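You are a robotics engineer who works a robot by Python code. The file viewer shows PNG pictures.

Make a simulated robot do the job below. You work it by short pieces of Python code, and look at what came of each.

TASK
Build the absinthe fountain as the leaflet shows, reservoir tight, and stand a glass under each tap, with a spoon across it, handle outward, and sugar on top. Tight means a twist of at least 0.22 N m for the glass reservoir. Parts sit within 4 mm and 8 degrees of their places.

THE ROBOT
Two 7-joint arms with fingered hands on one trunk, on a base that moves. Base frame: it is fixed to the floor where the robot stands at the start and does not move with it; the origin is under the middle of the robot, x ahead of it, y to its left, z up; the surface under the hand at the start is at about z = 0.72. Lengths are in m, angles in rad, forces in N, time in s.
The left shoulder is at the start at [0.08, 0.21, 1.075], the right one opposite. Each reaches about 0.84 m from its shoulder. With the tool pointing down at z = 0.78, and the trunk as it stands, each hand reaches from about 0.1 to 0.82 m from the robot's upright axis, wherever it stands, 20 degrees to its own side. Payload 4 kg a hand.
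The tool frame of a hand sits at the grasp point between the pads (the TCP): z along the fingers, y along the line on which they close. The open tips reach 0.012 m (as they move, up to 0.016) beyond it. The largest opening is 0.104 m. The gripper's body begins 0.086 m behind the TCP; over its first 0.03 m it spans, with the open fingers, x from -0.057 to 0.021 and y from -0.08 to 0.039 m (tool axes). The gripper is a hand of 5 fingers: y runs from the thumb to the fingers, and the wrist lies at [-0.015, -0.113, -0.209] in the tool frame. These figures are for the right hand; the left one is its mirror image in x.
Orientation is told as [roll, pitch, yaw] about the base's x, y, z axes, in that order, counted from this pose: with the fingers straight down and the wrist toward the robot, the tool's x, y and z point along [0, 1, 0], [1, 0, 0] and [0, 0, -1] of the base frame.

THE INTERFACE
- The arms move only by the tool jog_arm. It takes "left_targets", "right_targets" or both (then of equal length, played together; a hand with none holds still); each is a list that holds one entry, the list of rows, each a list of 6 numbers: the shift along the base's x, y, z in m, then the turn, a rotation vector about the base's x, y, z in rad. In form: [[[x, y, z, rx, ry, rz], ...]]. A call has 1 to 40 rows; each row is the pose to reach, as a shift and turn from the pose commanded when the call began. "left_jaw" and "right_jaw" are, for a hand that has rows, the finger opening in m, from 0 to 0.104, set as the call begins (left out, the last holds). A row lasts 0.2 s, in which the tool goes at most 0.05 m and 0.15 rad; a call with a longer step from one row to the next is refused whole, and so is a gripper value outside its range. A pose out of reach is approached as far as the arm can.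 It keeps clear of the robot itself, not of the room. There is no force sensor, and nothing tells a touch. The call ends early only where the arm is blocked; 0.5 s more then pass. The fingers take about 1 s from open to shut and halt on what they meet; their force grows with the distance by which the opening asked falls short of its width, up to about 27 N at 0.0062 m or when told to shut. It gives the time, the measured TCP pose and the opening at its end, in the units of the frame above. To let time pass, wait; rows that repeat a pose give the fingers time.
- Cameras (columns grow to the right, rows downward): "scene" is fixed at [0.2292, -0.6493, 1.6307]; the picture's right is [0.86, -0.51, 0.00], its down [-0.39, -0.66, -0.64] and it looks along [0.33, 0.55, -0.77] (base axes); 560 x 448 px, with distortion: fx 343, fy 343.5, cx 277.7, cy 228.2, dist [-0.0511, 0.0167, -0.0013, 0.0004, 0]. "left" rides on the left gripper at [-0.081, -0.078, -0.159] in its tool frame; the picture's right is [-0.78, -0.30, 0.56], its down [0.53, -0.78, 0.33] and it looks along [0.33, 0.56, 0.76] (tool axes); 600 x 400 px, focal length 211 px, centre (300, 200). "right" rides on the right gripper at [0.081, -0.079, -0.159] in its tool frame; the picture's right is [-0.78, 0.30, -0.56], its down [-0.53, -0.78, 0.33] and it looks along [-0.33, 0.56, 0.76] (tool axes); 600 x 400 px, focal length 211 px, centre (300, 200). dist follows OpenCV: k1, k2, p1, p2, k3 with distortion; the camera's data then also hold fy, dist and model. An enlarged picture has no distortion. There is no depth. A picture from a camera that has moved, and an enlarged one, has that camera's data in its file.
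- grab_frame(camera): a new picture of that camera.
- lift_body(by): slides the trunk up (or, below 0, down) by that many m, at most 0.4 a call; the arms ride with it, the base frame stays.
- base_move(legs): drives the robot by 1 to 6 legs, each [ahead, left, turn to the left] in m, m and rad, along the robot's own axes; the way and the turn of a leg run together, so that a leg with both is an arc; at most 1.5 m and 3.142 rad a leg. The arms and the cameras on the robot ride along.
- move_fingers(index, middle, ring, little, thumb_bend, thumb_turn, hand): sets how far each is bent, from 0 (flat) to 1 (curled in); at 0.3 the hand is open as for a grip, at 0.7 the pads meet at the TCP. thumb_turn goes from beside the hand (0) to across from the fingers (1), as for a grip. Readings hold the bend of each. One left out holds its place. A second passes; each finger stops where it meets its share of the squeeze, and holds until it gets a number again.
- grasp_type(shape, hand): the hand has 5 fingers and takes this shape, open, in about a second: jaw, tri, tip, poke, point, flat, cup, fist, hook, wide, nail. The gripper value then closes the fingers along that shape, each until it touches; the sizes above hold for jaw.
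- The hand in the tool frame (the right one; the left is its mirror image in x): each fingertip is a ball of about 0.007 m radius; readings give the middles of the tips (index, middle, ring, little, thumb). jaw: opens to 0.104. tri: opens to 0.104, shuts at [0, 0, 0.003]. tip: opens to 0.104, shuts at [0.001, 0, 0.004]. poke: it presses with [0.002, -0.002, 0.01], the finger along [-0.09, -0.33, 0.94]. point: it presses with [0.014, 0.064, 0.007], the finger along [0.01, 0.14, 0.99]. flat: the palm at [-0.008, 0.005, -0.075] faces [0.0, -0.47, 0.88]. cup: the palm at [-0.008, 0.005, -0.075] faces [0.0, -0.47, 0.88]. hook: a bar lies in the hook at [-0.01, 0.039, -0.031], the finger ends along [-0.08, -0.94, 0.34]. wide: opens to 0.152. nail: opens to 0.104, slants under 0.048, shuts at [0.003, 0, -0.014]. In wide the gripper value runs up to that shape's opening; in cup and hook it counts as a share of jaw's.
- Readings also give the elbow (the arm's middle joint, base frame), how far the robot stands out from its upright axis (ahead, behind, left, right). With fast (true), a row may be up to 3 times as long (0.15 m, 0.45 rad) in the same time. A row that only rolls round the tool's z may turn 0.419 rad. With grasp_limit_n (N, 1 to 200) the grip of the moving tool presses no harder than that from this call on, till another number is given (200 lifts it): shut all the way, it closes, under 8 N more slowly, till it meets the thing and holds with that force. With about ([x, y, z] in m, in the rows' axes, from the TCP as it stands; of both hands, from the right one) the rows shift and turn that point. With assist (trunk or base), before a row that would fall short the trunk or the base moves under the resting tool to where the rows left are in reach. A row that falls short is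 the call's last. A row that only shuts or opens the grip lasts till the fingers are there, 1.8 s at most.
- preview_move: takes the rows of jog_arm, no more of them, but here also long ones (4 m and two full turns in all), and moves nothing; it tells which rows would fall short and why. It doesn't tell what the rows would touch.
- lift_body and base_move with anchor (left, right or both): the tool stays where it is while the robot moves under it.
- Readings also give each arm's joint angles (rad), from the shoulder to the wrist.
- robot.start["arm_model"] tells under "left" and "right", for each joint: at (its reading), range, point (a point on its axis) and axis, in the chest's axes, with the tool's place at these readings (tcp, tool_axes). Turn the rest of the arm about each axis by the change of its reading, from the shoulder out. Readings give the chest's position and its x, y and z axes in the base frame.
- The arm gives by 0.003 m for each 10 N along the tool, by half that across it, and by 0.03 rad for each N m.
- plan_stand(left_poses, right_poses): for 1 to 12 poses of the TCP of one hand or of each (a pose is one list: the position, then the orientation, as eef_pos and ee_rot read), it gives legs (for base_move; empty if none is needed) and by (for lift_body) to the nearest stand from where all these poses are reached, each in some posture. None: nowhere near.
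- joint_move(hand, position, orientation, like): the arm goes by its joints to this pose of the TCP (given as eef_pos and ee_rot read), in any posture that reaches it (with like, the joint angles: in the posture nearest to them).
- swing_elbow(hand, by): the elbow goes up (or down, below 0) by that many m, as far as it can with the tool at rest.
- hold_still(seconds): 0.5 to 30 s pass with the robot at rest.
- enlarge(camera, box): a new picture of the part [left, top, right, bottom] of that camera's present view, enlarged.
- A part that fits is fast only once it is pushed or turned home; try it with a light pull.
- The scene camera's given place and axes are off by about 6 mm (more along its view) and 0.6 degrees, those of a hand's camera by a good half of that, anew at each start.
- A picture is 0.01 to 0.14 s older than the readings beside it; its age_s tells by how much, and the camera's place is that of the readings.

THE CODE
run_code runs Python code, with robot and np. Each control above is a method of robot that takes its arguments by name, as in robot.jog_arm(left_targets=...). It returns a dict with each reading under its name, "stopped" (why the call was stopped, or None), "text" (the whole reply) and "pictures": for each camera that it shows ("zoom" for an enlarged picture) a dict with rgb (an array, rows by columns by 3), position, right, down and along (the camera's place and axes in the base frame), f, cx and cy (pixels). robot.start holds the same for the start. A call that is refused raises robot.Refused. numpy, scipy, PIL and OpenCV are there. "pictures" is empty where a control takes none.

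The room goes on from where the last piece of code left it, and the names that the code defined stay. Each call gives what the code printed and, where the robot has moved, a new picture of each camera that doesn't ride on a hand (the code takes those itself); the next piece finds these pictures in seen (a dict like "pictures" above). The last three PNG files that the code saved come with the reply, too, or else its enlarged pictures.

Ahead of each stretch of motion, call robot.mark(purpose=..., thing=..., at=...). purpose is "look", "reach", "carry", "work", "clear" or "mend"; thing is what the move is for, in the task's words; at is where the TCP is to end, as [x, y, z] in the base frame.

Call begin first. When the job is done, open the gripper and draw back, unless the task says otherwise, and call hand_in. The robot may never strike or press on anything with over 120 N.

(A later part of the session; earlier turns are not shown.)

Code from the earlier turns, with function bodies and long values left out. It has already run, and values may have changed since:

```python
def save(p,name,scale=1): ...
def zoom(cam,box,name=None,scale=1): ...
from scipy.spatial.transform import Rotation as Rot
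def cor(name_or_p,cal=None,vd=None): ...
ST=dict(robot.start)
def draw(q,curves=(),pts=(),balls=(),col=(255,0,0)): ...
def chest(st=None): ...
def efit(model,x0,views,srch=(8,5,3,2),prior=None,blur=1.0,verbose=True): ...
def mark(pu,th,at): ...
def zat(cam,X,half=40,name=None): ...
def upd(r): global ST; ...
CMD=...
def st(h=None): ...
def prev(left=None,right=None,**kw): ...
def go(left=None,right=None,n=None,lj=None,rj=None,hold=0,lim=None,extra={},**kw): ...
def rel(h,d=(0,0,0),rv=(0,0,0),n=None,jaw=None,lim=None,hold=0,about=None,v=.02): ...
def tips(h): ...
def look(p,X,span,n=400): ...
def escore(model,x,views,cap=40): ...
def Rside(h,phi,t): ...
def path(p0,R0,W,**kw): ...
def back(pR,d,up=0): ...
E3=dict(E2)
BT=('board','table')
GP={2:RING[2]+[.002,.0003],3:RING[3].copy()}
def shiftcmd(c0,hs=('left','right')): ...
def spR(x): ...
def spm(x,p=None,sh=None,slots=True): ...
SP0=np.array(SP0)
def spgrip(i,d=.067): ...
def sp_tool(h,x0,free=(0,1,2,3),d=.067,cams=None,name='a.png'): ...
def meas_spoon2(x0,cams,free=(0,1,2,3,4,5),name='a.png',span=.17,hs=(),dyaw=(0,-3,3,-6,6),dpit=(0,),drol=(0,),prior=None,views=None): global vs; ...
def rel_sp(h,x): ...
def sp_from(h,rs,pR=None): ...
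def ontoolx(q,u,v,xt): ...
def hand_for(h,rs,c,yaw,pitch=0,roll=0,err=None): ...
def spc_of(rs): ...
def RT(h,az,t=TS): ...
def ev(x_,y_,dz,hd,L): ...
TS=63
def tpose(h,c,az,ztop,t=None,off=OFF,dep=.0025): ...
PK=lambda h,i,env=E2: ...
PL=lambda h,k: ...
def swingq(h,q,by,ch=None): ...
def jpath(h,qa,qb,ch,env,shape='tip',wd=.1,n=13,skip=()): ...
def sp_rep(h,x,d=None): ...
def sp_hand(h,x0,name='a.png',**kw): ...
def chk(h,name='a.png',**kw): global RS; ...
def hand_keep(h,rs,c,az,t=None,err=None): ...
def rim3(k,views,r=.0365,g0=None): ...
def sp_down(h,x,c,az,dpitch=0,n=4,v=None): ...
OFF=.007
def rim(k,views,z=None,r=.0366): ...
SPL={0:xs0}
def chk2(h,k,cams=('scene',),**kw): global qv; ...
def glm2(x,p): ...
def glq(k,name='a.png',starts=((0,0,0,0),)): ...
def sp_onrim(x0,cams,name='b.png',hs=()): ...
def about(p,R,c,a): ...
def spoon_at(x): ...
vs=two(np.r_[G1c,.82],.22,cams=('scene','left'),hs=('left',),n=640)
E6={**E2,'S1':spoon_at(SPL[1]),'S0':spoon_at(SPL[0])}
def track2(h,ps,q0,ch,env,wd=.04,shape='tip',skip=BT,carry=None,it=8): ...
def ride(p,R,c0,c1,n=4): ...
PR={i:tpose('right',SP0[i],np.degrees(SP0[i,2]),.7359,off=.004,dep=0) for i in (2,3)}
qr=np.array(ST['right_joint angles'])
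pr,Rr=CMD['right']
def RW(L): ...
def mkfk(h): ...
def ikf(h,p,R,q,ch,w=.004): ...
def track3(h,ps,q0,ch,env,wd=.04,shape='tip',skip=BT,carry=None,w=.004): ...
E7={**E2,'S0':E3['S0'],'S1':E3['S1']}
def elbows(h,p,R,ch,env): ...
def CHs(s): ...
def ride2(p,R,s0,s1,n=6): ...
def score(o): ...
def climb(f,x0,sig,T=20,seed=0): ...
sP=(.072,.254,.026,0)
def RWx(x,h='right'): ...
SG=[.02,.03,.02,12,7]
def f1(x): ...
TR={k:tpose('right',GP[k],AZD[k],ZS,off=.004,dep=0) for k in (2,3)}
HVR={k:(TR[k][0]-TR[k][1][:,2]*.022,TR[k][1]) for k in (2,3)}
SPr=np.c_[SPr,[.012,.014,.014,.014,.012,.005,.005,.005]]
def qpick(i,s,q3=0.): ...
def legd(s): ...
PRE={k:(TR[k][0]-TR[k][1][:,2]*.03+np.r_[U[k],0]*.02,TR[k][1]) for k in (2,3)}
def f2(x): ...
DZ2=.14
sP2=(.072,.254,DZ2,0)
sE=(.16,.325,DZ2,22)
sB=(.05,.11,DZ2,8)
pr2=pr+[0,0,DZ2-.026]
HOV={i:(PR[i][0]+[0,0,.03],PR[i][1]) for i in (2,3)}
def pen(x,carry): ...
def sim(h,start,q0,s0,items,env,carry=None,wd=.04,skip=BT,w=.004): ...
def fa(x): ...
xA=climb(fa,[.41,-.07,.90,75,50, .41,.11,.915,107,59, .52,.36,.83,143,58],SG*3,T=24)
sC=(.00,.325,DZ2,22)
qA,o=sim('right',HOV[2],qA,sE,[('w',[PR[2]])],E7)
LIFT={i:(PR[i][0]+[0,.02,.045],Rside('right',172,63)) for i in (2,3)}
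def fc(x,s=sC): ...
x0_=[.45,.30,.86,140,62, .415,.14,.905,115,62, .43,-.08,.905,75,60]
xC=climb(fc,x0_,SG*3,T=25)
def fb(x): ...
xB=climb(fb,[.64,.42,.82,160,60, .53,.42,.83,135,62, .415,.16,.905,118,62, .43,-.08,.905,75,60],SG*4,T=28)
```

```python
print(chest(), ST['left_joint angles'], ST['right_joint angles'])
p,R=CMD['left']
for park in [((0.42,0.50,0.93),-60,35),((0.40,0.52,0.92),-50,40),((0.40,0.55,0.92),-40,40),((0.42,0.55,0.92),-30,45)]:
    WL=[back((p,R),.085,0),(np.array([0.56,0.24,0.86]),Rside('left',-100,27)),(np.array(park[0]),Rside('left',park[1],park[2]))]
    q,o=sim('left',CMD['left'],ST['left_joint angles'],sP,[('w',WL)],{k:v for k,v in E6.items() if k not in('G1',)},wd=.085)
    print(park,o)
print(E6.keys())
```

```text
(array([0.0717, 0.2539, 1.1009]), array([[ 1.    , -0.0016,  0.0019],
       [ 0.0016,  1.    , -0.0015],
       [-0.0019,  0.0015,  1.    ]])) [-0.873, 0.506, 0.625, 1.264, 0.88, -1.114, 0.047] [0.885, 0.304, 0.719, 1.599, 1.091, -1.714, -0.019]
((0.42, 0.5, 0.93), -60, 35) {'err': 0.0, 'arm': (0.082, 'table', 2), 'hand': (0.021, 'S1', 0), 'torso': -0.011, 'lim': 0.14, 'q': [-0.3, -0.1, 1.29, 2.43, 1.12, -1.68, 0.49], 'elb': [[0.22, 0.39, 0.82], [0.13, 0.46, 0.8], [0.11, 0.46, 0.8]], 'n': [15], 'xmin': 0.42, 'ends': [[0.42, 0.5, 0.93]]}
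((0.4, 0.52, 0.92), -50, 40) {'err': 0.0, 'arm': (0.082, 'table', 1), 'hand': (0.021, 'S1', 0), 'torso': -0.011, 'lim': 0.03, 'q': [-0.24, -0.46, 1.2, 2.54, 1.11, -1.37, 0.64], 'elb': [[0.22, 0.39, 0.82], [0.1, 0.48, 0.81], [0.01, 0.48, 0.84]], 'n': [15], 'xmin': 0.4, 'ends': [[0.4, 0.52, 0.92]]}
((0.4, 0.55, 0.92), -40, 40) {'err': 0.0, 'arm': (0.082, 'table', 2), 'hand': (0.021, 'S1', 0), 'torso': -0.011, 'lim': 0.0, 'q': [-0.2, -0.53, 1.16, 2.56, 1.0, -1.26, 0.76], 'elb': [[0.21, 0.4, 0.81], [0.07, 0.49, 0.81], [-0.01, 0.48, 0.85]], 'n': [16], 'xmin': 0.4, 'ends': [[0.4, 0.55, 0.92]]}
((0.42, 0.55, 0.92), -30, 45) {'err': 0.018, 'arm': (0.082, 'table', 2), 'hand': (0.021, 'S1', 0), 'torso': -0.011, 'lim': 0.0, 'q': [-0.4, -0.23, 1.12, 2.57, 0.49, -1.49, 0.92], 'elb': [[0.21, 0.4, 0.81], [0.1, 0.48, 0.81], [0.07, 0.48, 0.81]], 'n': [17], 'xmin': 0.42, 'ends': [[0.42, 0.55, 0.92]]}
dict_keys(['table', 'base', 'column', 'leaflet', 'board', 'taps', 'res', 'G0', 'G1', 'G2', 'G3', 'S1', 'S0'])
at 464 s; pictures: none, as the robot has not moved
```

```python
for park in [((0.50,0.52,0.92),-45,35),((0.50,0.56,0.92),-35,35),((0.52,0.50,0.92),-40,30),((0.48,0.48,0.92),-50,35)]:
    WL=[back((p,R),.085,0),(np.array([0.57,0.24,0.86]),Rside('left',-100,27)),(np.array(park[0]),Rside('left',park[1],park[2]))]
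    q,o=sim('left',CMD['left'],ST['left_joint angles'],sP,[('w',WL)],{k:v for k,v in E3.items() if k not in('G1','S2','S3')},wd=.085)
    print(park,o)
z=zoom('scene',[0,0,560,448]);save(z['rgb'],'a.png')
```

```text
((0.5, 0.52, 0.92), -45, 35) {'err': 0.0, 'arm': (0.082, 'table', 2), 'hand': (0.024, 'S1', 0), 'torso': -0.011, 'lim': 0.21, 'q': [-0.39, -0.01, 1.02, 2.36, 0.6, -1.4, 0.72], 'elb': [[0.23, 0.39, 0.82], [0.15, 0.44, 0.8], [0.13, 0.45, 0.8]], 'n': [15], 'xmin': 0.5, 'ends': [[0.5, 0.52, 0.92]]}
((0.5, 0.56, 0.92), -35, 35) {'err': 0.0, 'arm': (0.082, 'table', 1), 'hand': (0.024, 'S1', 0), 'torso': -0.011, 'lim': 0.2, 'q': [-0.39, -0.03, 1.04, 2.37, 0.49, -1.34, 0.82], 'elb': [[0.22, 0.4, 0.82], [0.13, 0.46, 0.8], [0.13, 0.45, 0.8]], 'n': [16], 'xmin': 0.5, 'ends': [[0.5, 0.56, 0.92]]}
((0.52, 0.5, 0.92), -40, 30) {'err': 0.0, 'arm': (0.082, 'table', 2), 'hand': (0.024, 'S1', 0), 'torso': -0.011, 'lim': 0.2, 'q': [-0.51, -0.17, 0.89, 2.36, 0.42, -1.11, 1.02], 'elb': [[0.22, 0.4, 0.82], [0.13, 0.46, 0.8], [0.09, 0.48, 0.81]], 'n': [16], 'xmin': 0.52, 'ends': [[0.52, 0.5, 0.92]]}
((0.48, 0.48, 0.92), -50, 35) {'err': 0.0, 'arm': (0.082, 'table', 2), 'hand': (0.024, 'S1', 0), 'torso': -0.011, 'lim': 0.13, 'q': [-0.46, -0.19, 0.96, 2.44, 0.65, -1.3, 0.81], 'elb': [[0.23, 0.39, 0.82], [0.15, 0.44, 0.8], [0.08, 0.48, 0.81]], 'n': [14], 'xmin': 0.48, 'ends': [[0.48, 0.48, 0.92]]}
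at 464 s; pictures: a.png
```

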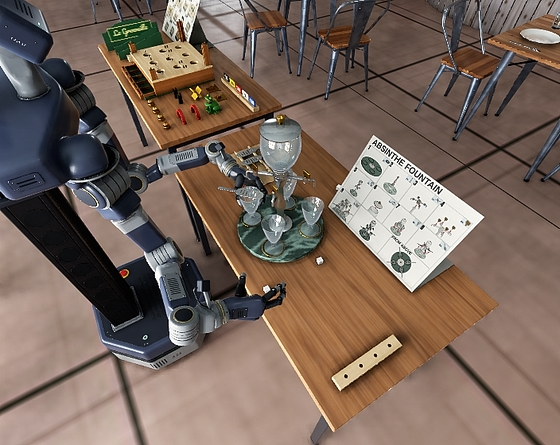

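```python
pk=np.array([0.50,0.58,0.92])
mark('clear','glass under the near-left tap',pk)
rel('left',n=1,jaw=0.085,hold=1)
x,im=glq(1);save(im,'b.png')
xs=meas_spoon2(SPL[1],('scene',),free=(0,1,3),dyaw=(0,),hs=('left',))
print(tips('left').round(4))
```

```text
left t 464.9 cmd [0.5297 0.0524 0.8183] [-68.   0. -25.] cam-cmd [ 2.1  0.8 -1.4] eef-cmd [ 1.7 -0.  -1.7] rot [0.1 0.1 0.2] w 0.0845 q [-0.87  0.51  0.62  1.26  0.88 -1.11  0.05] elb [0.22 0.36 0.83]
1 foot-ring [ 0.1 -0.6] lean [0.2 0.8] rim [0.5294 0.0516]
  score 37.2 [0.5308 0.0508 0.864 ] ypr [134.7   0.    0. ]
[[0.5729 0.0257 0.8234]
 [0.5754 0.0316 0.8071]
 [0.5507 0.111  0.8141]
 [0.5547 0.122  0.8072]
 [0.4842 0.0713 0.8156]]
at 465 s; pictures: scene, b.png, a.png
```

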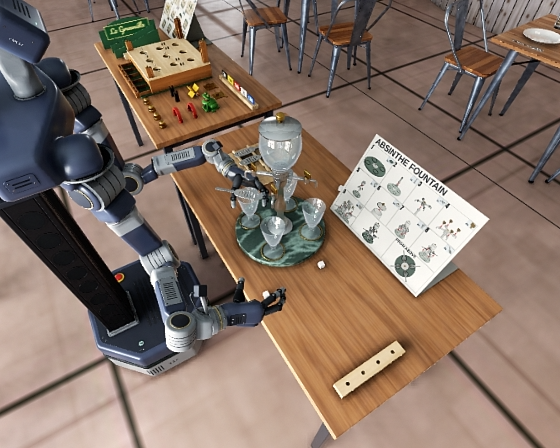

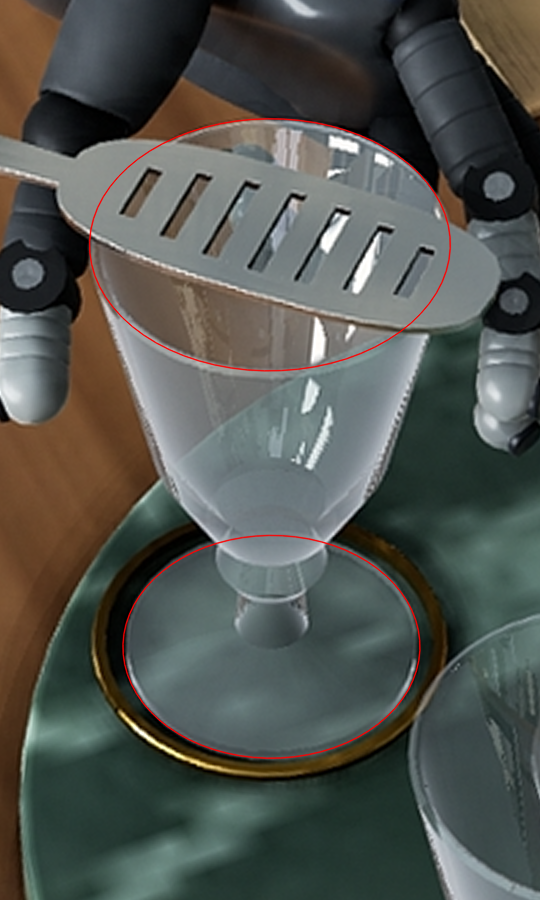

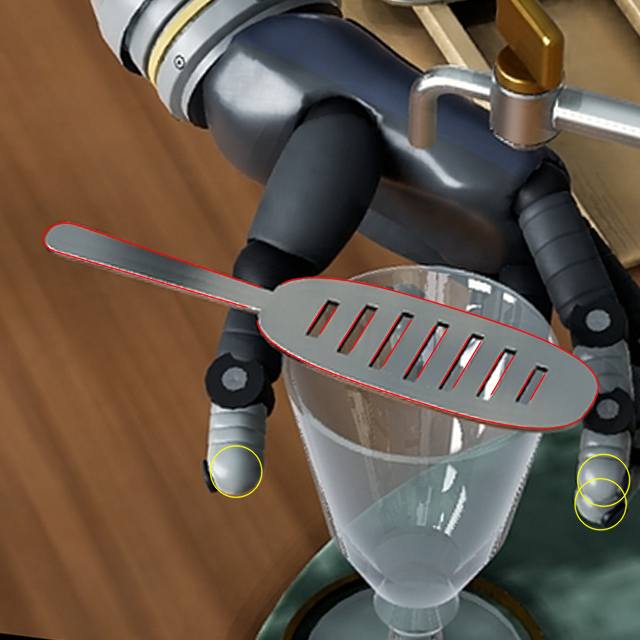

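```python
p,R=CMD['left']
WL=[back((p,R),.085,0),(np.array([0.57,0.24,0.86]),Rside('left',-100,27)),(pk,Rside('left',-35,35))]
prev(left=WL)
q,o=sim('left',CMD['left'],ST['left_joint angles'],sP,[('w',WL)],E3,wd=.085);print(o)
ps=path(p,R,WL);print([a[0].round(3).tolist() for a in ps])
```

```text
16 rows: every row is in reach
{'err': 0.0, 'arm': (0.082, 'table', 1), 'hand': (0.005, 'G1', 0), 'torso': -0.011, 'lim': 0.24, 'q': [-0.31, 0.07, 1.09, 2.32, 0.53, -1.41, 0.69], 'elb': [[0.22, 0.4, 0.82], [0.14, 0.45, 0.8], [0.16, 0.44, 0.8]], 'n': [16], 'xmin': 0.5, 'ends': [[0.5, 0.58, 0.92]]}
[[0.535, 0.064, 0.818], [0.549, 0.095, 0.819], [0.562, 0.132, 0.823], [0.567, 0.168, 0.833], [0.568, 0.205, 0.847], [0.567, 0.242, 0.858], [0.562, 0.279, 0.867], [0.554, 0.315, 0.873], [0.547, 0.352, 0.88], [0.539, 0.389, 0.886], [0.532, 0.426, 0.893], [0.524, 0.462, 0.899], [0.517, 0.499, 0.906], [0.509, 0.536, 0.912], [0.502, 0.569, 0.918], [0.5, 0.58, 0.92]]
at 465 s; pictures: scene
```

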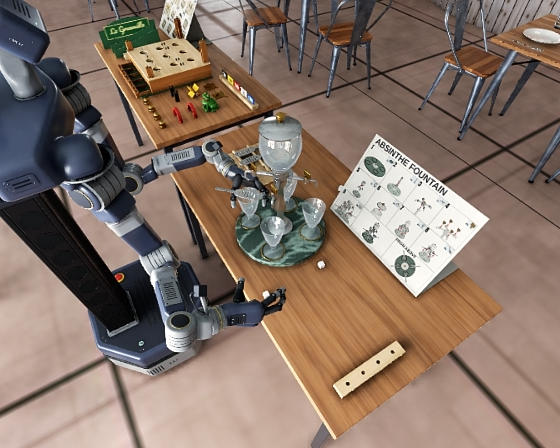

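```python
WL[0]=WL[0]+(.6,)
go(left=WL)
x,im=glq(1);save(im,'b.png')
xs=meas_spoon2(SPL[1],('scene',),free=(0,1,3),dyaw=(0,))
SPL[1]=xs;GP[1]=x[:2]
```

```text
left t 469.7 cmd [0.5  0.58 0.92] [-55.   0.  55.] cam-cmd [ 1.5 -0.9 -2.7] eef-cmd [ 0.6 -0.6 -1.5] rot [ 0.3 -0.   0.3] w 0.0846 q [-0.31  0.05  1.05  2.33  0.52 -1.39  0.72] elb [0.15 0.45 0.8 ]
1 foot-ring [ 0.1 -0.4] lean [0.3 0.3] rim [0.5297 0.0507]
  score 37.9 [0.5308 0.0508 0.864 ] ypr [134.7   0.    0. ]
at 470 s; pictures: scene, b.png, a.png
```

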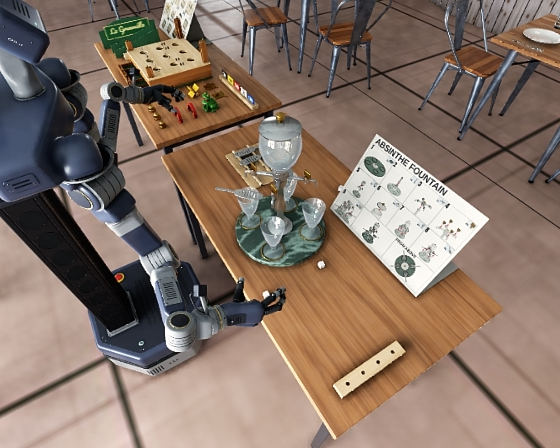

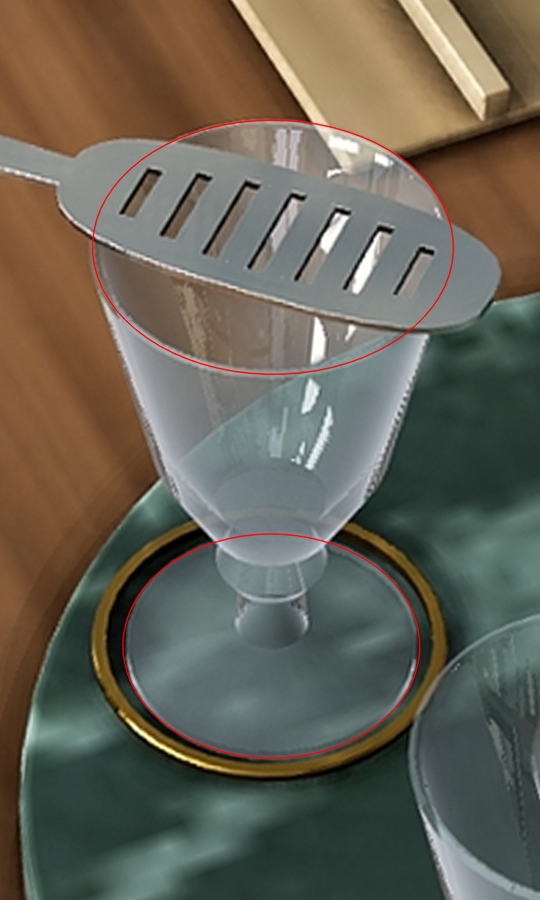

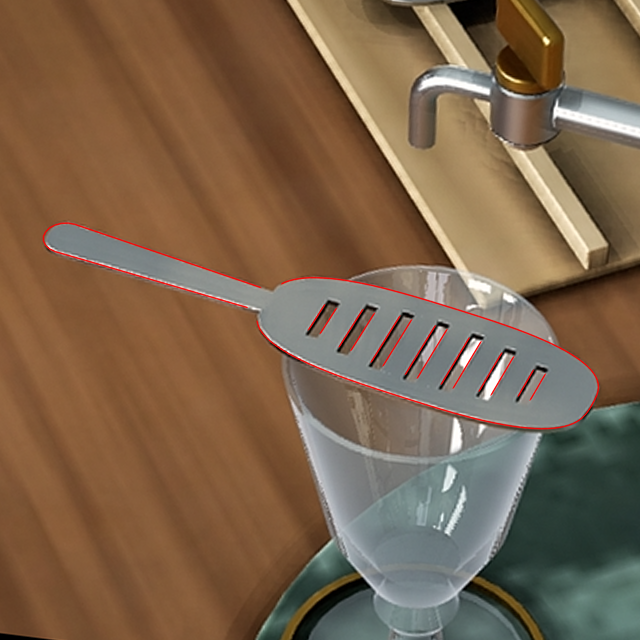

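```python
def phit(R):
    z=R[:,2];return round(np.degrees(np.arctan2(z[1],z[0])),1),round(np.degrees(np.arcsin(-z[2])),1)
for nm in 'HOV PR LIFT PRE HVR TR'.split():
    D=globals()[nm]
    print(nm,{k:(v[0].round(4).tolist(),phit(v[1])) for k,v in D.items()})
print(sP,sE,sC,sB,OFF,TS)
print(xA,xB,xC)
print(E3.keys(),E7.keys(),E6.keys())
print(SPr.round(3)[:3],len(SPr))
```

```text
HOV {2: ([0.683, 0.3386, 0.7678], (np.float64(-178.8), np.float64(63.0))), 3: ([0.6872, 0.3958, 0.7678], (np.float64(-179.1), np.float64(63.0)))}
PR {2: ([0.683, 0.3386, 0.7378], (np.float64(-178.8), np.float64(63.0))), 3: ([0.6872, 0.3958, 0.7378], (np.float64(-179.1), np.float64(63.0)))}
LIFT {2: ([0.683, 0.3586, 0.7828], (np.float64(172.0), np.float64(63.0))), 3: ([0.6872, 0.4158, 0.7828], (np.float64(172.0), np.float64(63.0)))}
PRE {2: ([0.5068, -0.1258, 0.8923], (np.float64(46.2), np.float64(63.0))), 3: ([0.7094, -0.1227, 0.8923], (np.float64(136.2), np.float64(63.0)))}
HVR {2: ([0.5232, -0.1088, 0.8852], (np.float64(46.2), np.float64(63.0))), 3: ([0.6924, -0.1063, 0.8852], (np.float64(136.2), np.float64(63.0)))}
TR {2: ([0.5301, -0.1016, 0.8656], (np.float64(46.2), np.float64(63.0))), 3: ([0.6852, -0.0994, 0.8656], (np.float64(136.2), np.float64(63.0)))}
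(0.072, 0.254, 0.026, 0) (0.16, 0.325, 0.14, 22) (0.0, 0.325, 0.14, 22) (0.05, 0.11, 0.14, 8) 0.007 63
[  0.4128  -0.0864   0.9138  65.8026  31.8643   0.4163   0.1337   0.9109 118.7771  60.8444   0.5114   0.4183   0.8446 105.7167  64.4458] [  0.6548   0.4425   0.8033 161.4867  61.9172   0.581    0.353    0.8833 147.2379  62.8875   0.4274   0.1842   0.9173 104.8656  69.3022   0.4342
  -0.1076   0.9044  58.489   67.215 ] [  0.5016   0.266    0.8997 130.866   68.1018   0.4118   0.1674   0.9153 108.257   68.2569   0.4324  -0.1029   0.9041  42.981   56.6258]
dict_keys(['table', 'base', 'column', 'leaflet', 'board', 'taps', 'res', 'G0', 'G1', 'G2', 'G3', 'S0', 'S1', 'S2', 'S3']) dict_keys(['table', 'base', 'column', 'leaflet', 'board', 'taps', 'res', 'G0', 'G1', 'G2', 'G3', 'S0', 'S1']) dict_keys(['table', 'base', 'column', 'leaflet', 'board', 'taps', 'res', 'G0', 'G1', 'G2', 'G3', 'S1', 'S0'])
[[0.029 0.001 0.018 0.012]
 [0.013 0.    0.01  0.014]
 [0.    0.    0.004 0.014]] 8
at 470 s; pictures: none, as the robot has not moved
```

```python
E3['S1']=E7['S1']=E6['S1']=spoon_at(SPL[1]);E3['S0']=E7['S0']=E6['S0']=spoon_at(SPL[0])
sP2=(0.072,0.254,0.14,0)
p,R=CMD['right'];start=(p+[0,0,.114],R)
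q0=np.array(ST['right_joint angles'])
q1,o=sim('right',start,q0,sP2,[('w',RWx(xA)),('a',sE),('w',[HOV[2],PR[2]])],E7);print('to rack',o)
q2,o=sim('right',PR[2],q1,sE,[('w',[LIFT[2]]),('b',sC),('w',RWx(xC)+[PRE[2],HVR[2],TR[2]])],E7,carry=SPr);print('carry',o)
E8=dict(E7,S2=E3['S2'])
# return
Wr=[PRE[2]]+RWx(xC)[::-1]
pe=ride2(*HOV[3],sE,sC)[0][-1];print(pe[0])
q3,o=sim('right',TR[2],q2,sC,[('w',Wr+[(pe[0]+[0,.02,.03],pe[1])]),('b',sE),('w',[HOV[3],PR[3]])],E7);print('return',o)
WB=RWx(xB)
q4,o=sim('right',PR[3],q3,sE,[('w',[HOV[3]]+WB[:2]),('a',sB),('w',WB[2:]+RWx([.47,-.20,.92,75,65,.62,-.22,.92,115,63])+[PRE[3],HVR[3],TR[3]])],E8,carry=SPr);print('far right',o)
```

```text
to rack {'err': 0.0, 'arm': (0.038, 'S1', 36), 'hand': (0.033, 'taps', 12), 'torso': 0.027, 'lim': 0.21, 'q': [0.22, 0.77, 0.07, 0.51, 0.64, -1.65, -1.38], 'elb': [[0.13, 0.04, 0.92], [0.22, 0.1, 0.93], [0.5, 0.19, 0.99]], 'n': [22, 30, 43], 'xmin': 0.41, 'ends': [[0.511, 0.418, 0.845], [0.511, 0.418, 0.845], [0.683, 0.339, 0.738]]}
carry {'err': 0.0, 'arm': (0.053, 'S0', 0), 'hand': (-0.016, 'G2', 34), 'torso': 0.035, 'lim': 0.15, 'q': [0.83, 0.33, 0.52, 1.64, 0.36, -1.34, -0.04], 'elb': [[0.31, 0.18, 0.96], [0.14, 0.17, 0.91], [0.23, 0.13, 0.93]], 'n': [3, 11, 35], 'xmin': 0.415, 'ends': [[0.683, 0.359, 0.783], [0.523, 0.359, 0.783], [0.53, -0.102, 0.866]]}
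[0.5272 0.3958 0.7678]
return {'err': 0.0, 'arm': (0.076, 'taps', 17), 'hand': (-0.003, 'G2', 0), 'torso': 0.035, 'lim': 0.15, 'q': [0.19, 0.86, -0.3, 0.36, 0.99, -1.48, -1.3], 'elb': [[0.14, 0.17, 0.91], [0.36, 0.2, 1.0], [0.52, 0.19, 1.01]], 'n': [25, 33, 37], 'xmin': 0.415, 'ends': [[0.527, 0.416, 0.798], [0.687, 0.416, 0.798], [0.687, 0.396, 0.738]]}
far right {'err': 0.0, 'arm': (0.023, 'taps', 13), 'hand': (-0.016, 'G3', 44), 'torso': 0.009, 'lim': 0.17, 'q': [0.46, 1.07, -0.06, 0.41, 0.83, -1.55, -0.99], 'elb': [[0.39, 0.01, 0.99], [0.04, -0.06, 0.94], [0.4, -0.17, 1.05]], 'n': [9, 17, 45], 'xmin': 0.429, 'ends': [[0.581, 0.353, 0.883], [0.581, 0.353, 0.883], [0.685, -0.099, 0.866]]}
at 470 s; pictures: none, as the robot has not moved
```

```python
mark('reach','spoon for the near-right glass',PR[2][0])
c0=chest();upd(robot.lift_body(by=0.114));shiftcmd(c0)
upd(robot.grasp_type(shape='tip',hand='right'))
print(chest()[0]);st()
q1,o=sim('right',CMD['right'],ST['right_joint angles'],sP2,[('w',RWx(xA))],E7);print(o)
r=prev(right=RWx(xA))
```

```text
[0.0702 0.2562 1.2123]
left t 472.6 cmd [0.5006 0.5803 1.0315] [-55.   0.  55.] cam-cmd [ 0.2 -1.5 -1.3] eef-cmd [ 1.2 -0.8 -0.7] rot [ 0.3 -0.   0.2] w 0.0846 q [-0.41  0.06  1.16  2.33  0.51 -1.4   0.71] elb [0.15 0.45 0.91]
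right t 472.6 cmd [ 0.4103 -0.2475  0.952 ] [ 68.    0.  -49.9] cam-cmd [ 4.6  0.3 -0.6] eef-cmd [3.9 0.3 1.2] rot [-0.2  0.1  0. ] w 0.0975 q [ 0.88  0.3   0.72  1.6   1.09 -1.71 -0.02] elb [ 0.21 -0.    0.92]
{'err': 0.0, 'arm': (0.112, 'taps', 15), 'hand': (0.033, 'taps', 12), 'torso': 0.027, 'lim': 0.21, 'q': [-0.41, 0.39, -0.41, 1.47, 0.12, -1.07, 0.72], 'elb': [[0.13, 0.07, 0.92], [0.13, 0.04, 0.92], [0.24, 0.07, 0.93]], 'n': [22], 'xmin': 0.41, 'ends': [[0.511, 0.418, 0.845]]}
22 rows: every row is in reach
at 473 s; pictures: scene
```

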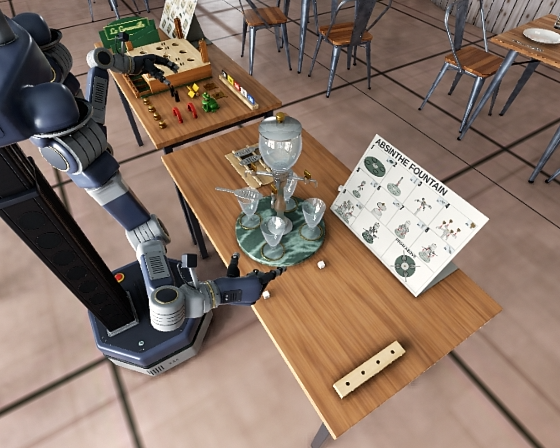

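```python
for h in CMD: CMD[h]=(CMD[h][0]+[-.0006,-.0003,.0026],CMD[h][1])
go(right=RWx(xA),rj=0.041)
q=np.array(ST['right_joint angles'])
q1,o=sim('right',CMD['right'],q,sP2,[('a',sE),('w',[HOV[2],PR[2]])],E7);print(o)
print(chest())
```

```text
right t 480.9 cmd [0.5114 0.4183 0.8446] [25.6 -0.  15.7] cam-cmd [ 6.5  0.9 -3.3] eef-cmd [ 6.   0.8 -1.5] rot [ 0.  -0.1  0.3] w 0.0417 q [-0.43  0.39 -0.37  1.47  0.13 -1.06  0.68] elb [0.24 0.08 0.93]
{'err': 0.0, 'arm': (0.04, 'S1', 14), 'hand': (0.085, 'S0', 20), 'torso': 0.032, 'lim': 0.26, 'q': [0.21, 0.77, 0.11, 0.51, 0.61, -1.65, -1.39], 'elb': [[0.22, 0.09, 0.93], [0.32, 0.17, 0.91], [0.5, 0.19, 0.99]], 'n': [8, 21], 'xmin': 0.511, 'ends': [[0.511, 0.418, 0.845], [0.683, 0.339, 0.738]]}
(array([0.0713, 0.256 , 1.213 ]), array([[ 1.    , -0.0016,  0.0017],
       [ 0.0016,  1.    ,  0.0008],
       [-0.0017, -0.0008,  1.    ]]))
at 481 s; pictures: scene
```

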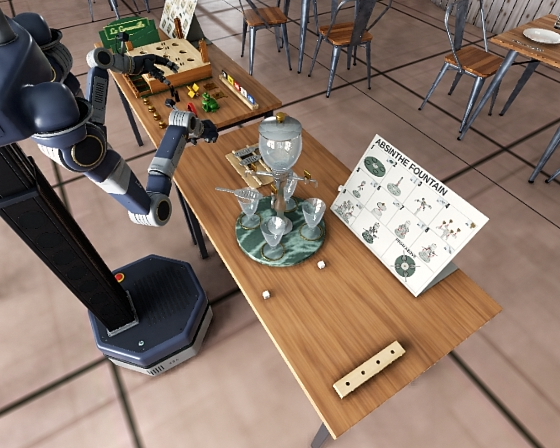

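```python
def leg_to(s):
    c=chest();hd=np.arctan2(c[1][1,0],c[1][0,0]);th=np.radians(s[3])-hd
    d=Rot.from_euler('z',-(hd+th/2)).as_matrix()[:2,:2]@(np.array(s[:2])-c[0][:2])
    if abs(th)>1e-4: d=d*(th/2)/np.sin(th/2)
    return [float(d[0]),float(d[1]),float(th)]
def stand():
    c=chest();return (round(c[0][0],4),round(c[0][1],4),round(c[0][2]-1.075,4),round(np.degrees(np.arctan2(c[1][1,0],c[1][0,0])),2))
L=leg_to(sE);print(L)
c0=chest();r=upd(robot.base_move(legs=[L],anchor='right'));shiftcmd(c0,('left',));print(r['text'][:400]);print(stand());st()
```

```text
[0.10089026981724299, 0.051037667833444045, 0.3823724368040837]
t: 484.8
left_eef_pos: [0.4368, 0.7885, 1.0323]
left_ee_rot: [-0.959, -0.005, 1.348]
left_width: 0.0846
left_shape: tri
left_bend: [0.38, 0.38, 0.95, 0.96, 0.37, 0.98]
left_fingertips: [[-0.009, 0.0488, 0.0042], [0.0085, 0.0487, 0.0044], [0.0256, -0.0073, -0.0554], [0.036, -0.0092, -0.0621], [0.0, -0.0508, 0.0034]]
left_joint angles: [-0.412, 0.065, 1.161, 2.334, 0.51, -1.398, 0.707]
left_elbow: [
(np.float64(0.1589), np.float64(0.3244), np.float64(0.1384), np.float64(22.12))
left t 484.8 cmd [0.4348 0.7855 1.0345] [-55.   0.  77.] cam-cmd [ 2.3  1.5 -1.7] eef-cmd [ 2.   3.  -2.2] rot [0.2 0.  0.2] w 0.0846 q [-0.41  0.06  1.16  2.33  0.51 -1.4   0.71] elb [0.16 0.53 0.91]
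right t 484.8 cmd [0.5114 0.4183 0.8446] [25.6 -0.  15.7] cam-cmd [ 6.5  0.4 -2.3] eef-cmd [ 5.8  0.8 -1.4] rot [-0.3 -0.3  0.3] w 0.0417 q [-0.2  -0.31 -0.17  2.12 -0.   -1.05  0.6 ] elb [0.22 0.1  0.93]
at 485 s; pictures: scene
```

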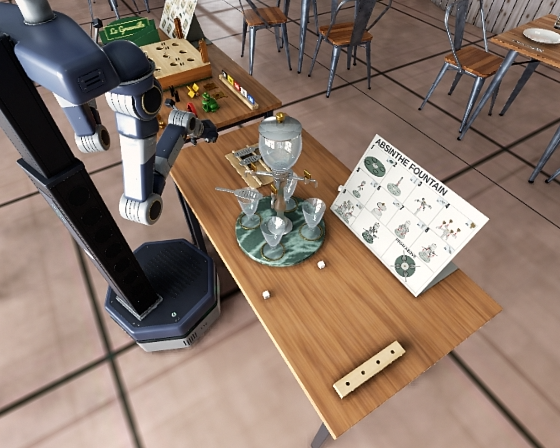

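```python
sE_=stand();q=np.array(ST['right_joint angles'])
ERR=np.array([.004,0,-.0015])
x2=np.array(SP0[2]);print(x2)
TP=tpose('right',x2[:3],np.degrees(x2[3]),x2[2],off=.005,dep=0);print(TP[0])
HV=(TP[0]+[0,0,.03]-ERR,TP[1])
for W in ([HV],[(np.array([.62,.39,.85]),Rside('right',150,63)),HV],[(np.array([.66,.40,.86]),Rside('right',160,63)),HV],[(np.array([.64,.43,.84]),Rside('right',150,63)),HV]):
    q1,o=sim('right',CMD['right'],q,sE_,[('w',W)],E3);print(o)
```

```text
[0.6774 0.3385 0.021  0.0471 0.018  2.9008 0.0041 0.0059 0.1124]
[0.684  0.3388 0.0229]
{'err': 0.428, 'arm': (-0.1, 'table', 12), 'hand': (0.111, 'base', 7), 'torso': 0.037, 'lim': 0.0, 'q': [0.04, 0.38, 0.25, 0.03, 0.85, -0.38, -2.1], 'elb': [[0.32, 0.17, 0.91], [0.41, 0.2, 0.93], [0.4, 0.19, 0.93]], 'n': [22], 'xmin': 0.514, 'ends': [[0.68, 0.339, 0.054]]}
{'err': 0.428, 'arm': (-0.098, 'table', 21), 'hand': (0.114, 'S0', 9), 'torso': 0.041, 'lim': 0.0, 'q': [0.04, 0.38, 0.25, 0.03, 0.86, -0.37, -2.11], 'elb': [[0.38, 0.19, 0.92], [0.44, 0.2, 0.94], [0.4, 0.19, 0.93]], 'n': [28], 'xmin': 0.517, 'ends': [[0.68, 0.339, 0.054]]}
{'err': 0.428, 'arm': (-0.1, 'table', 25), 'hand': (0.114, 'S0', 11), 'torso': 0.041, 'lim': 0.0, 'q': [0.04, 0.38, 0.21, 0.03, 0.9, -0.37, -2.12], 'elb': [[0.44, 0.2, 0.94], [0.45, 0.2, 0.95], [0.4, 0.19, 0.93]], 'n': [30], 'xmin': 0.517, 'ends': [[0.68, 0.339, 0.054]]}
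{'err': 0.428, 'arm': (-0.099, 'table', 23), 'hand': (0.14, 'S0', 9), 'torso': 0.04, 'lim': 0.0, 'q': [0.04, 0.38, 0.2, 0.03, 0.9, -0.37, -2.11], 'elb': [[0.4, 0.19, 0.93], [0.44, 0.2, 0.94], [0.4, 0.19, 0.93]], 'n': [28], 'xmin': 0.518, 'ends': [[0.68, 0.339, 0.054]]}
at 485 s; pictures: none, as the robot has not moved
```

```python
x2=meas_spoon2(np.r_[SP0[2][:2],.7359,SP0[2][2],0,0],('scene',),free=(0,1,3),dyaw=(0,))
TP=tpose('right',x2[:3],np.degrees(x2[3]),x2[2],off=.005,dep=0);print(TP[0])
HV=(TP[0]+[0,0,.03]-ERR,TP[1])
for W in ([HV],[(np.array([.62,.39,.85]),Rside('right',150,63)),HV],[(np.array([.66,.40,.86]),Rside('right',160,63)),HV],[(np.array([.64,.43,.84]),Rside('right',150,63)),HV]):
    q1,o=sim('right',CMD['right'],q,sE_,[('w',W)],E3);print(o)
```

```text
score 32.6 [0.6771 0.3392 0.7359] ypr [1.2 0.  0. ]
[0.6837 0.3393 0.7378]
{'err': 0.0, 'arm': (0.039, 'S1', 7), 'hand': (0.09, 'S0', 11), 'torso': 0.041, 'lim': 0.25, 'q': [0.2, 0.73, 0.1, 0.68, 0.63, -1.76, -1.3], 'elb': [[0.29, 0.15, 0.91], [0.4, 0.19, 0.93], [0.49, 0.19, 0.98]], 'n': [13], 'xmin': 0.516, 'ends': [[0.68, 0.339, 0.769]]}
{'err': 0.0, 'arm': (0.042, 'S1', 8), 'hand': (0.091, 'S0', 12), 'torso': 0.041, 'lim': 0.24, 'q': [0.23, 0.73, 0.03, 0.68, 0.69, -1.75, -1.29], 'elb': [[0.31, 0.16, 0.91], [0.41, 0.19, 0.93], [0.49, 0.19, 0.98]], 'n': [13], 'xmin': 0.516, 'ends': [[0.68, 0.339, 0.769]]}
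{'err': 0.0, 'arm': (0.046, 'S1', 7), 'hand': (0.091, 'S0', 12), 'torso': 0.041, 'lim': 0.24, 'q': [0.25, 0.73, -0.02, 0.68, 0.72, -1.74, -1.28], 'elb': [[0.32, 0.16, 0.91], [0.44, 0.2, 0.94], [0.49, 0.18, 0.98]], 'n': [13], 'xmin': 0.517, 'ends': [[0.68, 0.339, 0.769]]}
{'err': 0.0, 'arm': (0.044, 'S1', 8), 'hand': (0.091, 'S0', 12), 'torso': 0.041, 'lim': 0.27, 'q': [0.25, 0.73, -0.02, 0.68, 0.72, -1.74, -1.28], 'elb': [[0.32, 0.17, 0.91], [0.43, 0.2, 0.94], [0.49, 0.18, 0.98]], 'n': [13], 'xmin': 0.517, 'ends': [[0.68, 0.339, 0.769]]}
at 485 s; pictures: a.png
```

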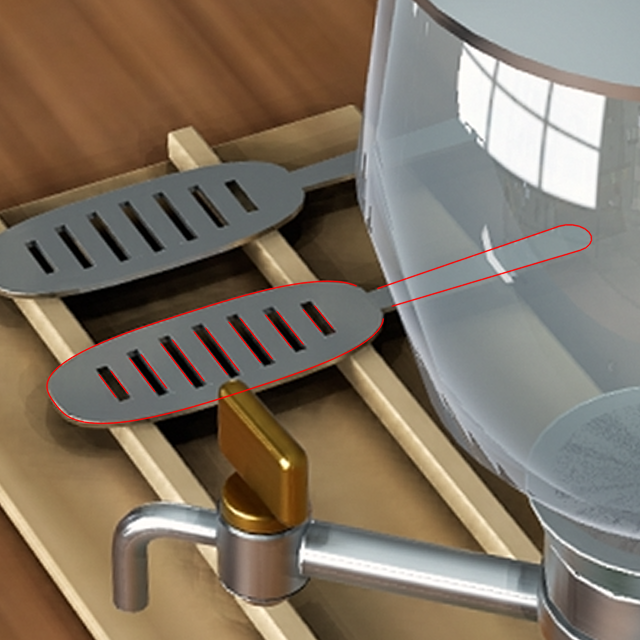

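```python
go(right=[(np.array([.66,.40,.86]),Rside('right',160,63)),HV],hold=1)
x=sp_hand('right',x2,free=(0,1,2,3),dyaw=(0,))
```

```text
right t 488.4 cmd [0.6797 0.3393 0.7693] [27.   0.  91.2] cam-cmd [ 4.5  1.9 -2.5] eef-cmd [ 3.7  1.4 -2.4] rot [ 0.2 -0.3  0.1] w 0.0417 q [ 0.23  0.74  0.04  0.67  0.68 -1.74 -1.3 ] elb [0.49 0.19 0.98]
  score 24.7 [0.6778 0.3386 0.7365] ypr [1. 0. 0.]
index, thumb in spoon frame (z from mid-plane) [[4.3, 29.8, 27.8], [5.4, -26.4, 29.2]]
at 488 s; pictures: scene, a.png
```

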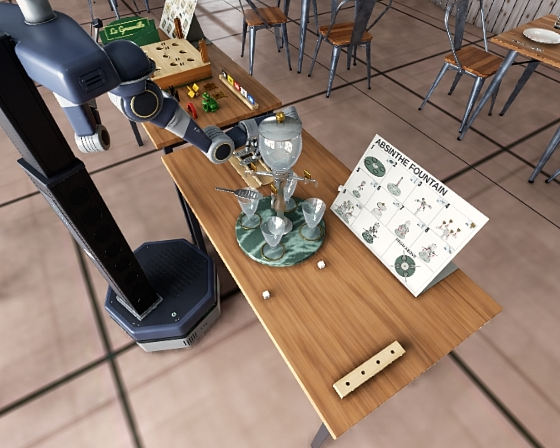

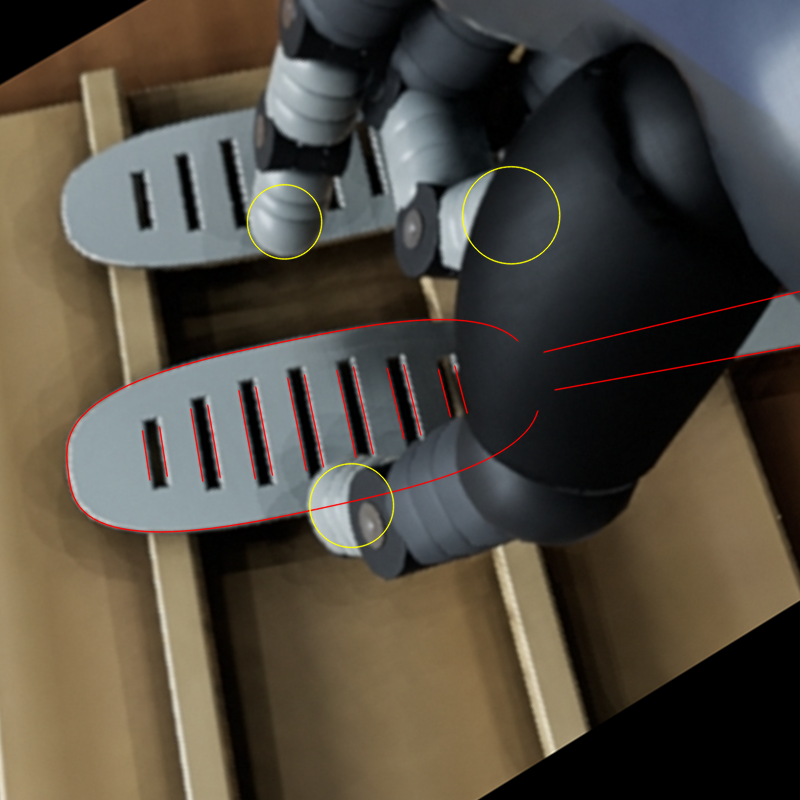

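```python
rel('right',d=(0.0003,-0.0017,-0.0285),n=4,hold=1)
x=sp_hand('right',x,free=(0,1,2,3),dyaw=(0,))
```

```text
right t 489.6 cmd [0.68   0.3376 0.7408] [27.   0.  91.2] cam-cmd [ 6.1  2.3 -2.7] eef-cmd [ 4.9  0.8 -3.2] rot [ 0.3 -0.3  0.1] w 0.0417 q [ 0.24  0.76  0.03  0.53  0.68 -1.66 -1.38] elb [0.5  0.19 0.98]
  score 23.9 [0.6785 0.3387 0.7372] ypr [1.2 0.  0. ]
index, thumb in spoon frame (z from mid-plane) [[5.5, 28.4, -1.6], [6.4, -27.8, -0.3]]
at 490 s; pictures: scene, a.png
```

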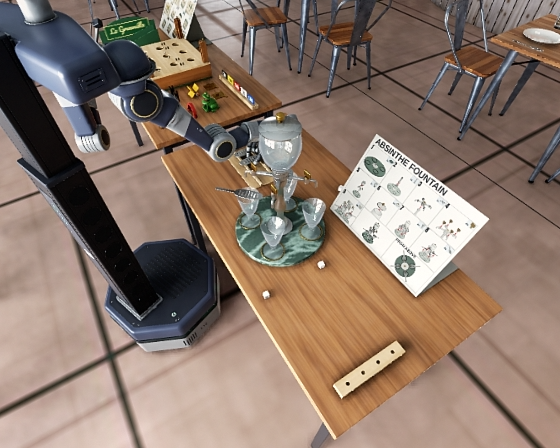

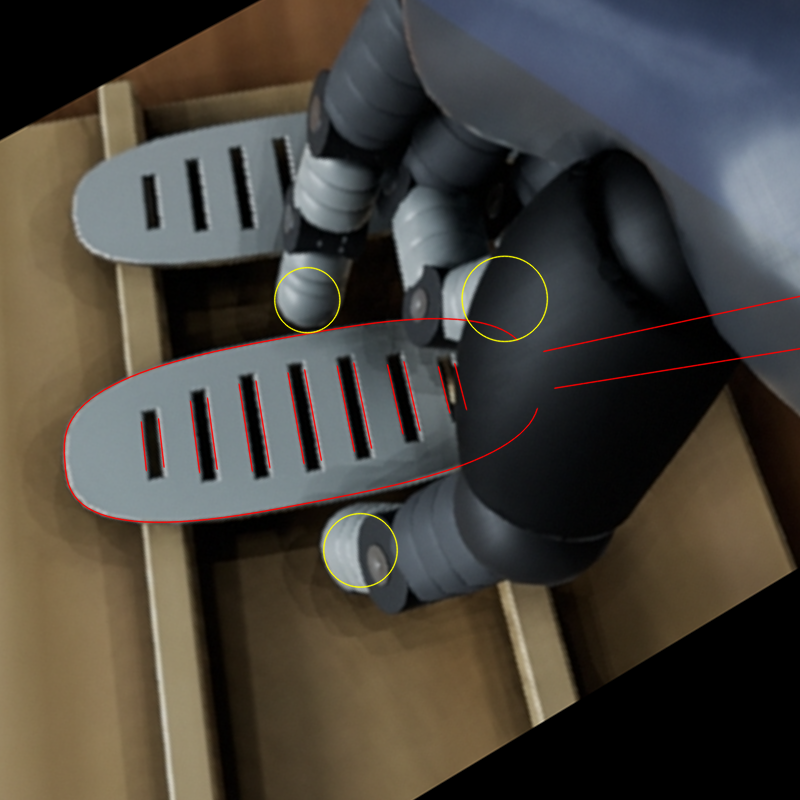

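```python
rel('right',n=1,jaw=0,hold=2,lim=10)
x=sp_hand('right',x,free=(0,1,2,3,5),dyaw=(0,),name='b.png')
RS=rel_sp('right',x)
mark('carry','spoon onto the near-right glass',TR[2][0])
rel('right',d=(0,0,.012),n=2)
x=chk('right',dyaw=(0,),dpit=(0,4,8))
```

```text
right t 491.3 cmd [0.68   0.3376 0.7408] [27.   0.  91.2] cam-cmd [ 5.8  2.3 -2.5] eef-cmd [ 4.7  0.8 -3. ] rot [ 0.3 -0.3  0.1] w 0.0298 q [ 0.24  0.76  0.03  0.53  0.68 -1.66 -1.38] elb [0.5  0.19 0.98]
  score 23.5 [0.6781 0.3394 0.7368] ypr [1.3 0.  0.7]
index, thumb in spoon frame (z from mid-plane) [[6.0, 22.2, -1.2], [6.3, -22.9, -0.4]]
right t 492.0 cmd [0.68   0.3376 0.7528] [27.   0.  91.2] cam-cmd [ 6.1  1.5 -2.6] eef-cmd [ 3.9  2.  -1.3] rot [ 0.2 -0.4  0.2] w 0.0298 q [ 0.24  0.75  0.04  0.59  0.68 -1.69 -1.35] elb [0.5  0.19 0.98]
  score 22.6 [0.6781 0.3389 0.7491] ypr [ 1.1 -0.   1.8]
  score 22.6 [0.6782 0.3388 0.7489] ypr [1.1 0.5 1.1]
  score 11.9 [0.6784 0.3408 0.7502] ypr [ 1.   4.1 23.7]
index, thumb in spoon frame (z from mid-plane) [[6.1, 21.8, -2.0], [6.5, -23.3, -0.2]]
  t 492.0 w 0.0298 shift in tool mm [ 0.3  0.4 -0.3] turn (roll,pitch,yaw) [ 1.2  0.1 -0.2]
at 492 s; pictures: scene, b.png, a.png
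```

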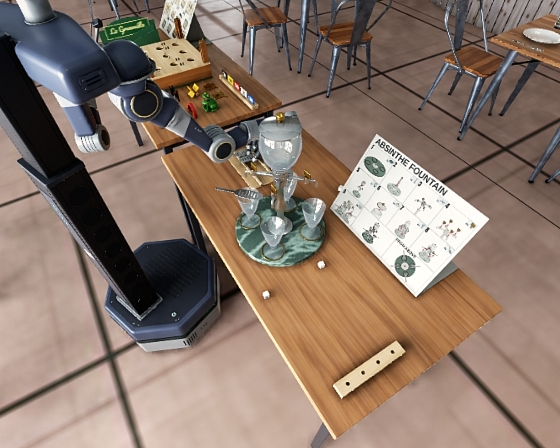

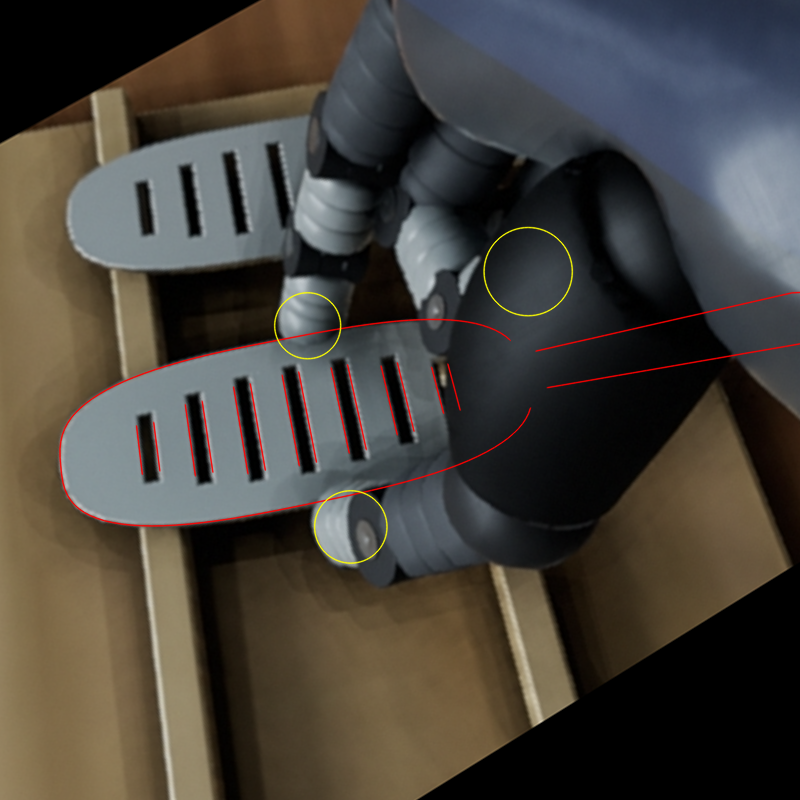

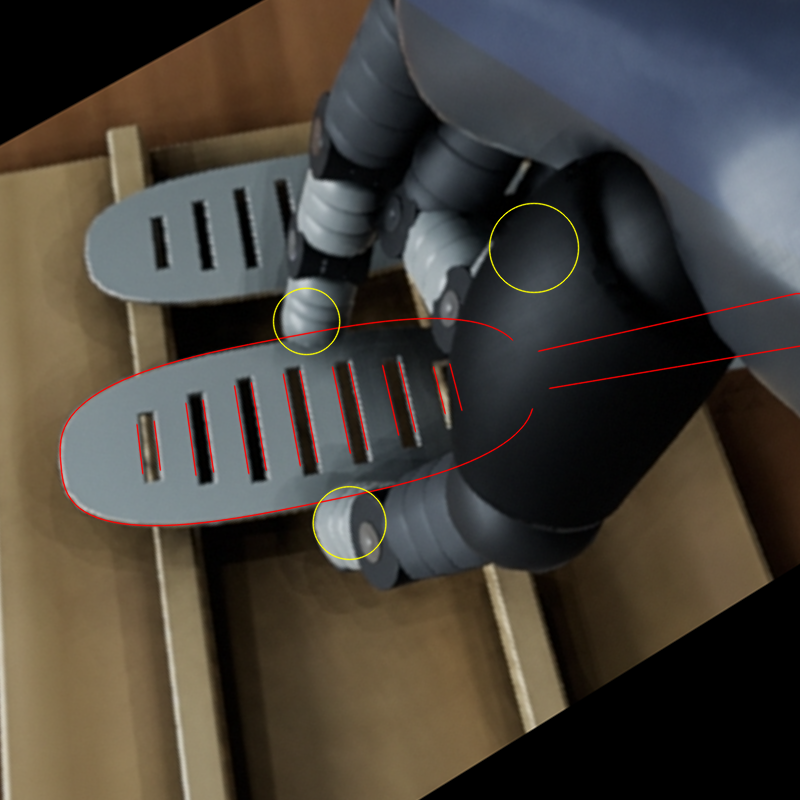

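```python
def chk3(h,dp=(0,3,6,9,-3),name='a.png',free=(0,1,2,3,4),upd_=True):
    global RS,vs
    x0=sp_from(h,RS);c=x0[:3]+spR(x0)[:,0]*.01;z=cor(zat(h,c,130));q=look(z,c,.14,800);vs=[q];out=[];free=list(free)
    g=x0[:3]+spR(x0)[:,0]*.006
    for d in dp:
      for dr in (0,-2,2):
        xi=x0.copy();xi[4]+=np.radians(d);xi[5]+=np.radians(dr);xi[:3]=g-spR(xi)[:,0]*.006
        def m(z,p):
            x=xi.copy();x[free]=z;return spm(x)
        z=efit(m,xi[free],vs,srch=(7,5,4,3,2),verbose=False);x=xi.copy();x[free]=z;out.append((escore(lambda x,p:spm(x),x,vs),x))
    out.sort(key=lambda o:-o[0])
    for s,x in out[:4]: print('  score %.1f'%s,x[:3].round(4),'ypr',np.degrees(x[3:]).round(1))
    x=out[0][1];sp_rep(h,x);R2=rel_sp(h,x)
    print('  t',ST['t'],'w',ST[h+'_width'],'shift in tool mm',((R2[0]-RS[0])*1e3).round(1),'turn',np.degrees(Rot.from_matrix(RS[1].T@R2[1]).as_rotvec()).round(1))
    if upd_: RS=R2
    save(draw(q,spm(x),[],balls=[(t,.007) for t in tips(h)[[0,4]]]),name);return x
x=chk3('right')
```

```text
  score 22.7 [0.6783 0.3387 0.7485] ypr [ 1.2  2.1 -0.2]
  score 22.7 [0.6782 0.3387 0.7479] ypr [0.9 2.2 1.8]
  score 22.7 [0.6782 0.3387 0.7479] ypr [0.9 2.2 1.8]
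  score 22.7 [0.6782 0.3389 0.7478] ypr [1.1 2.2 1.8]
index, thumb in spoon frame (z from mid-plane) [[6.0, 22.1, -0.4], [6.4, -23.0, -0.2]]
  t 492.0 w 0.0298 shift in tool mm [-0.4 -0.2  0.5] turn [-2.   2.1  0. ]
at 492 s; pictures: a.png
```

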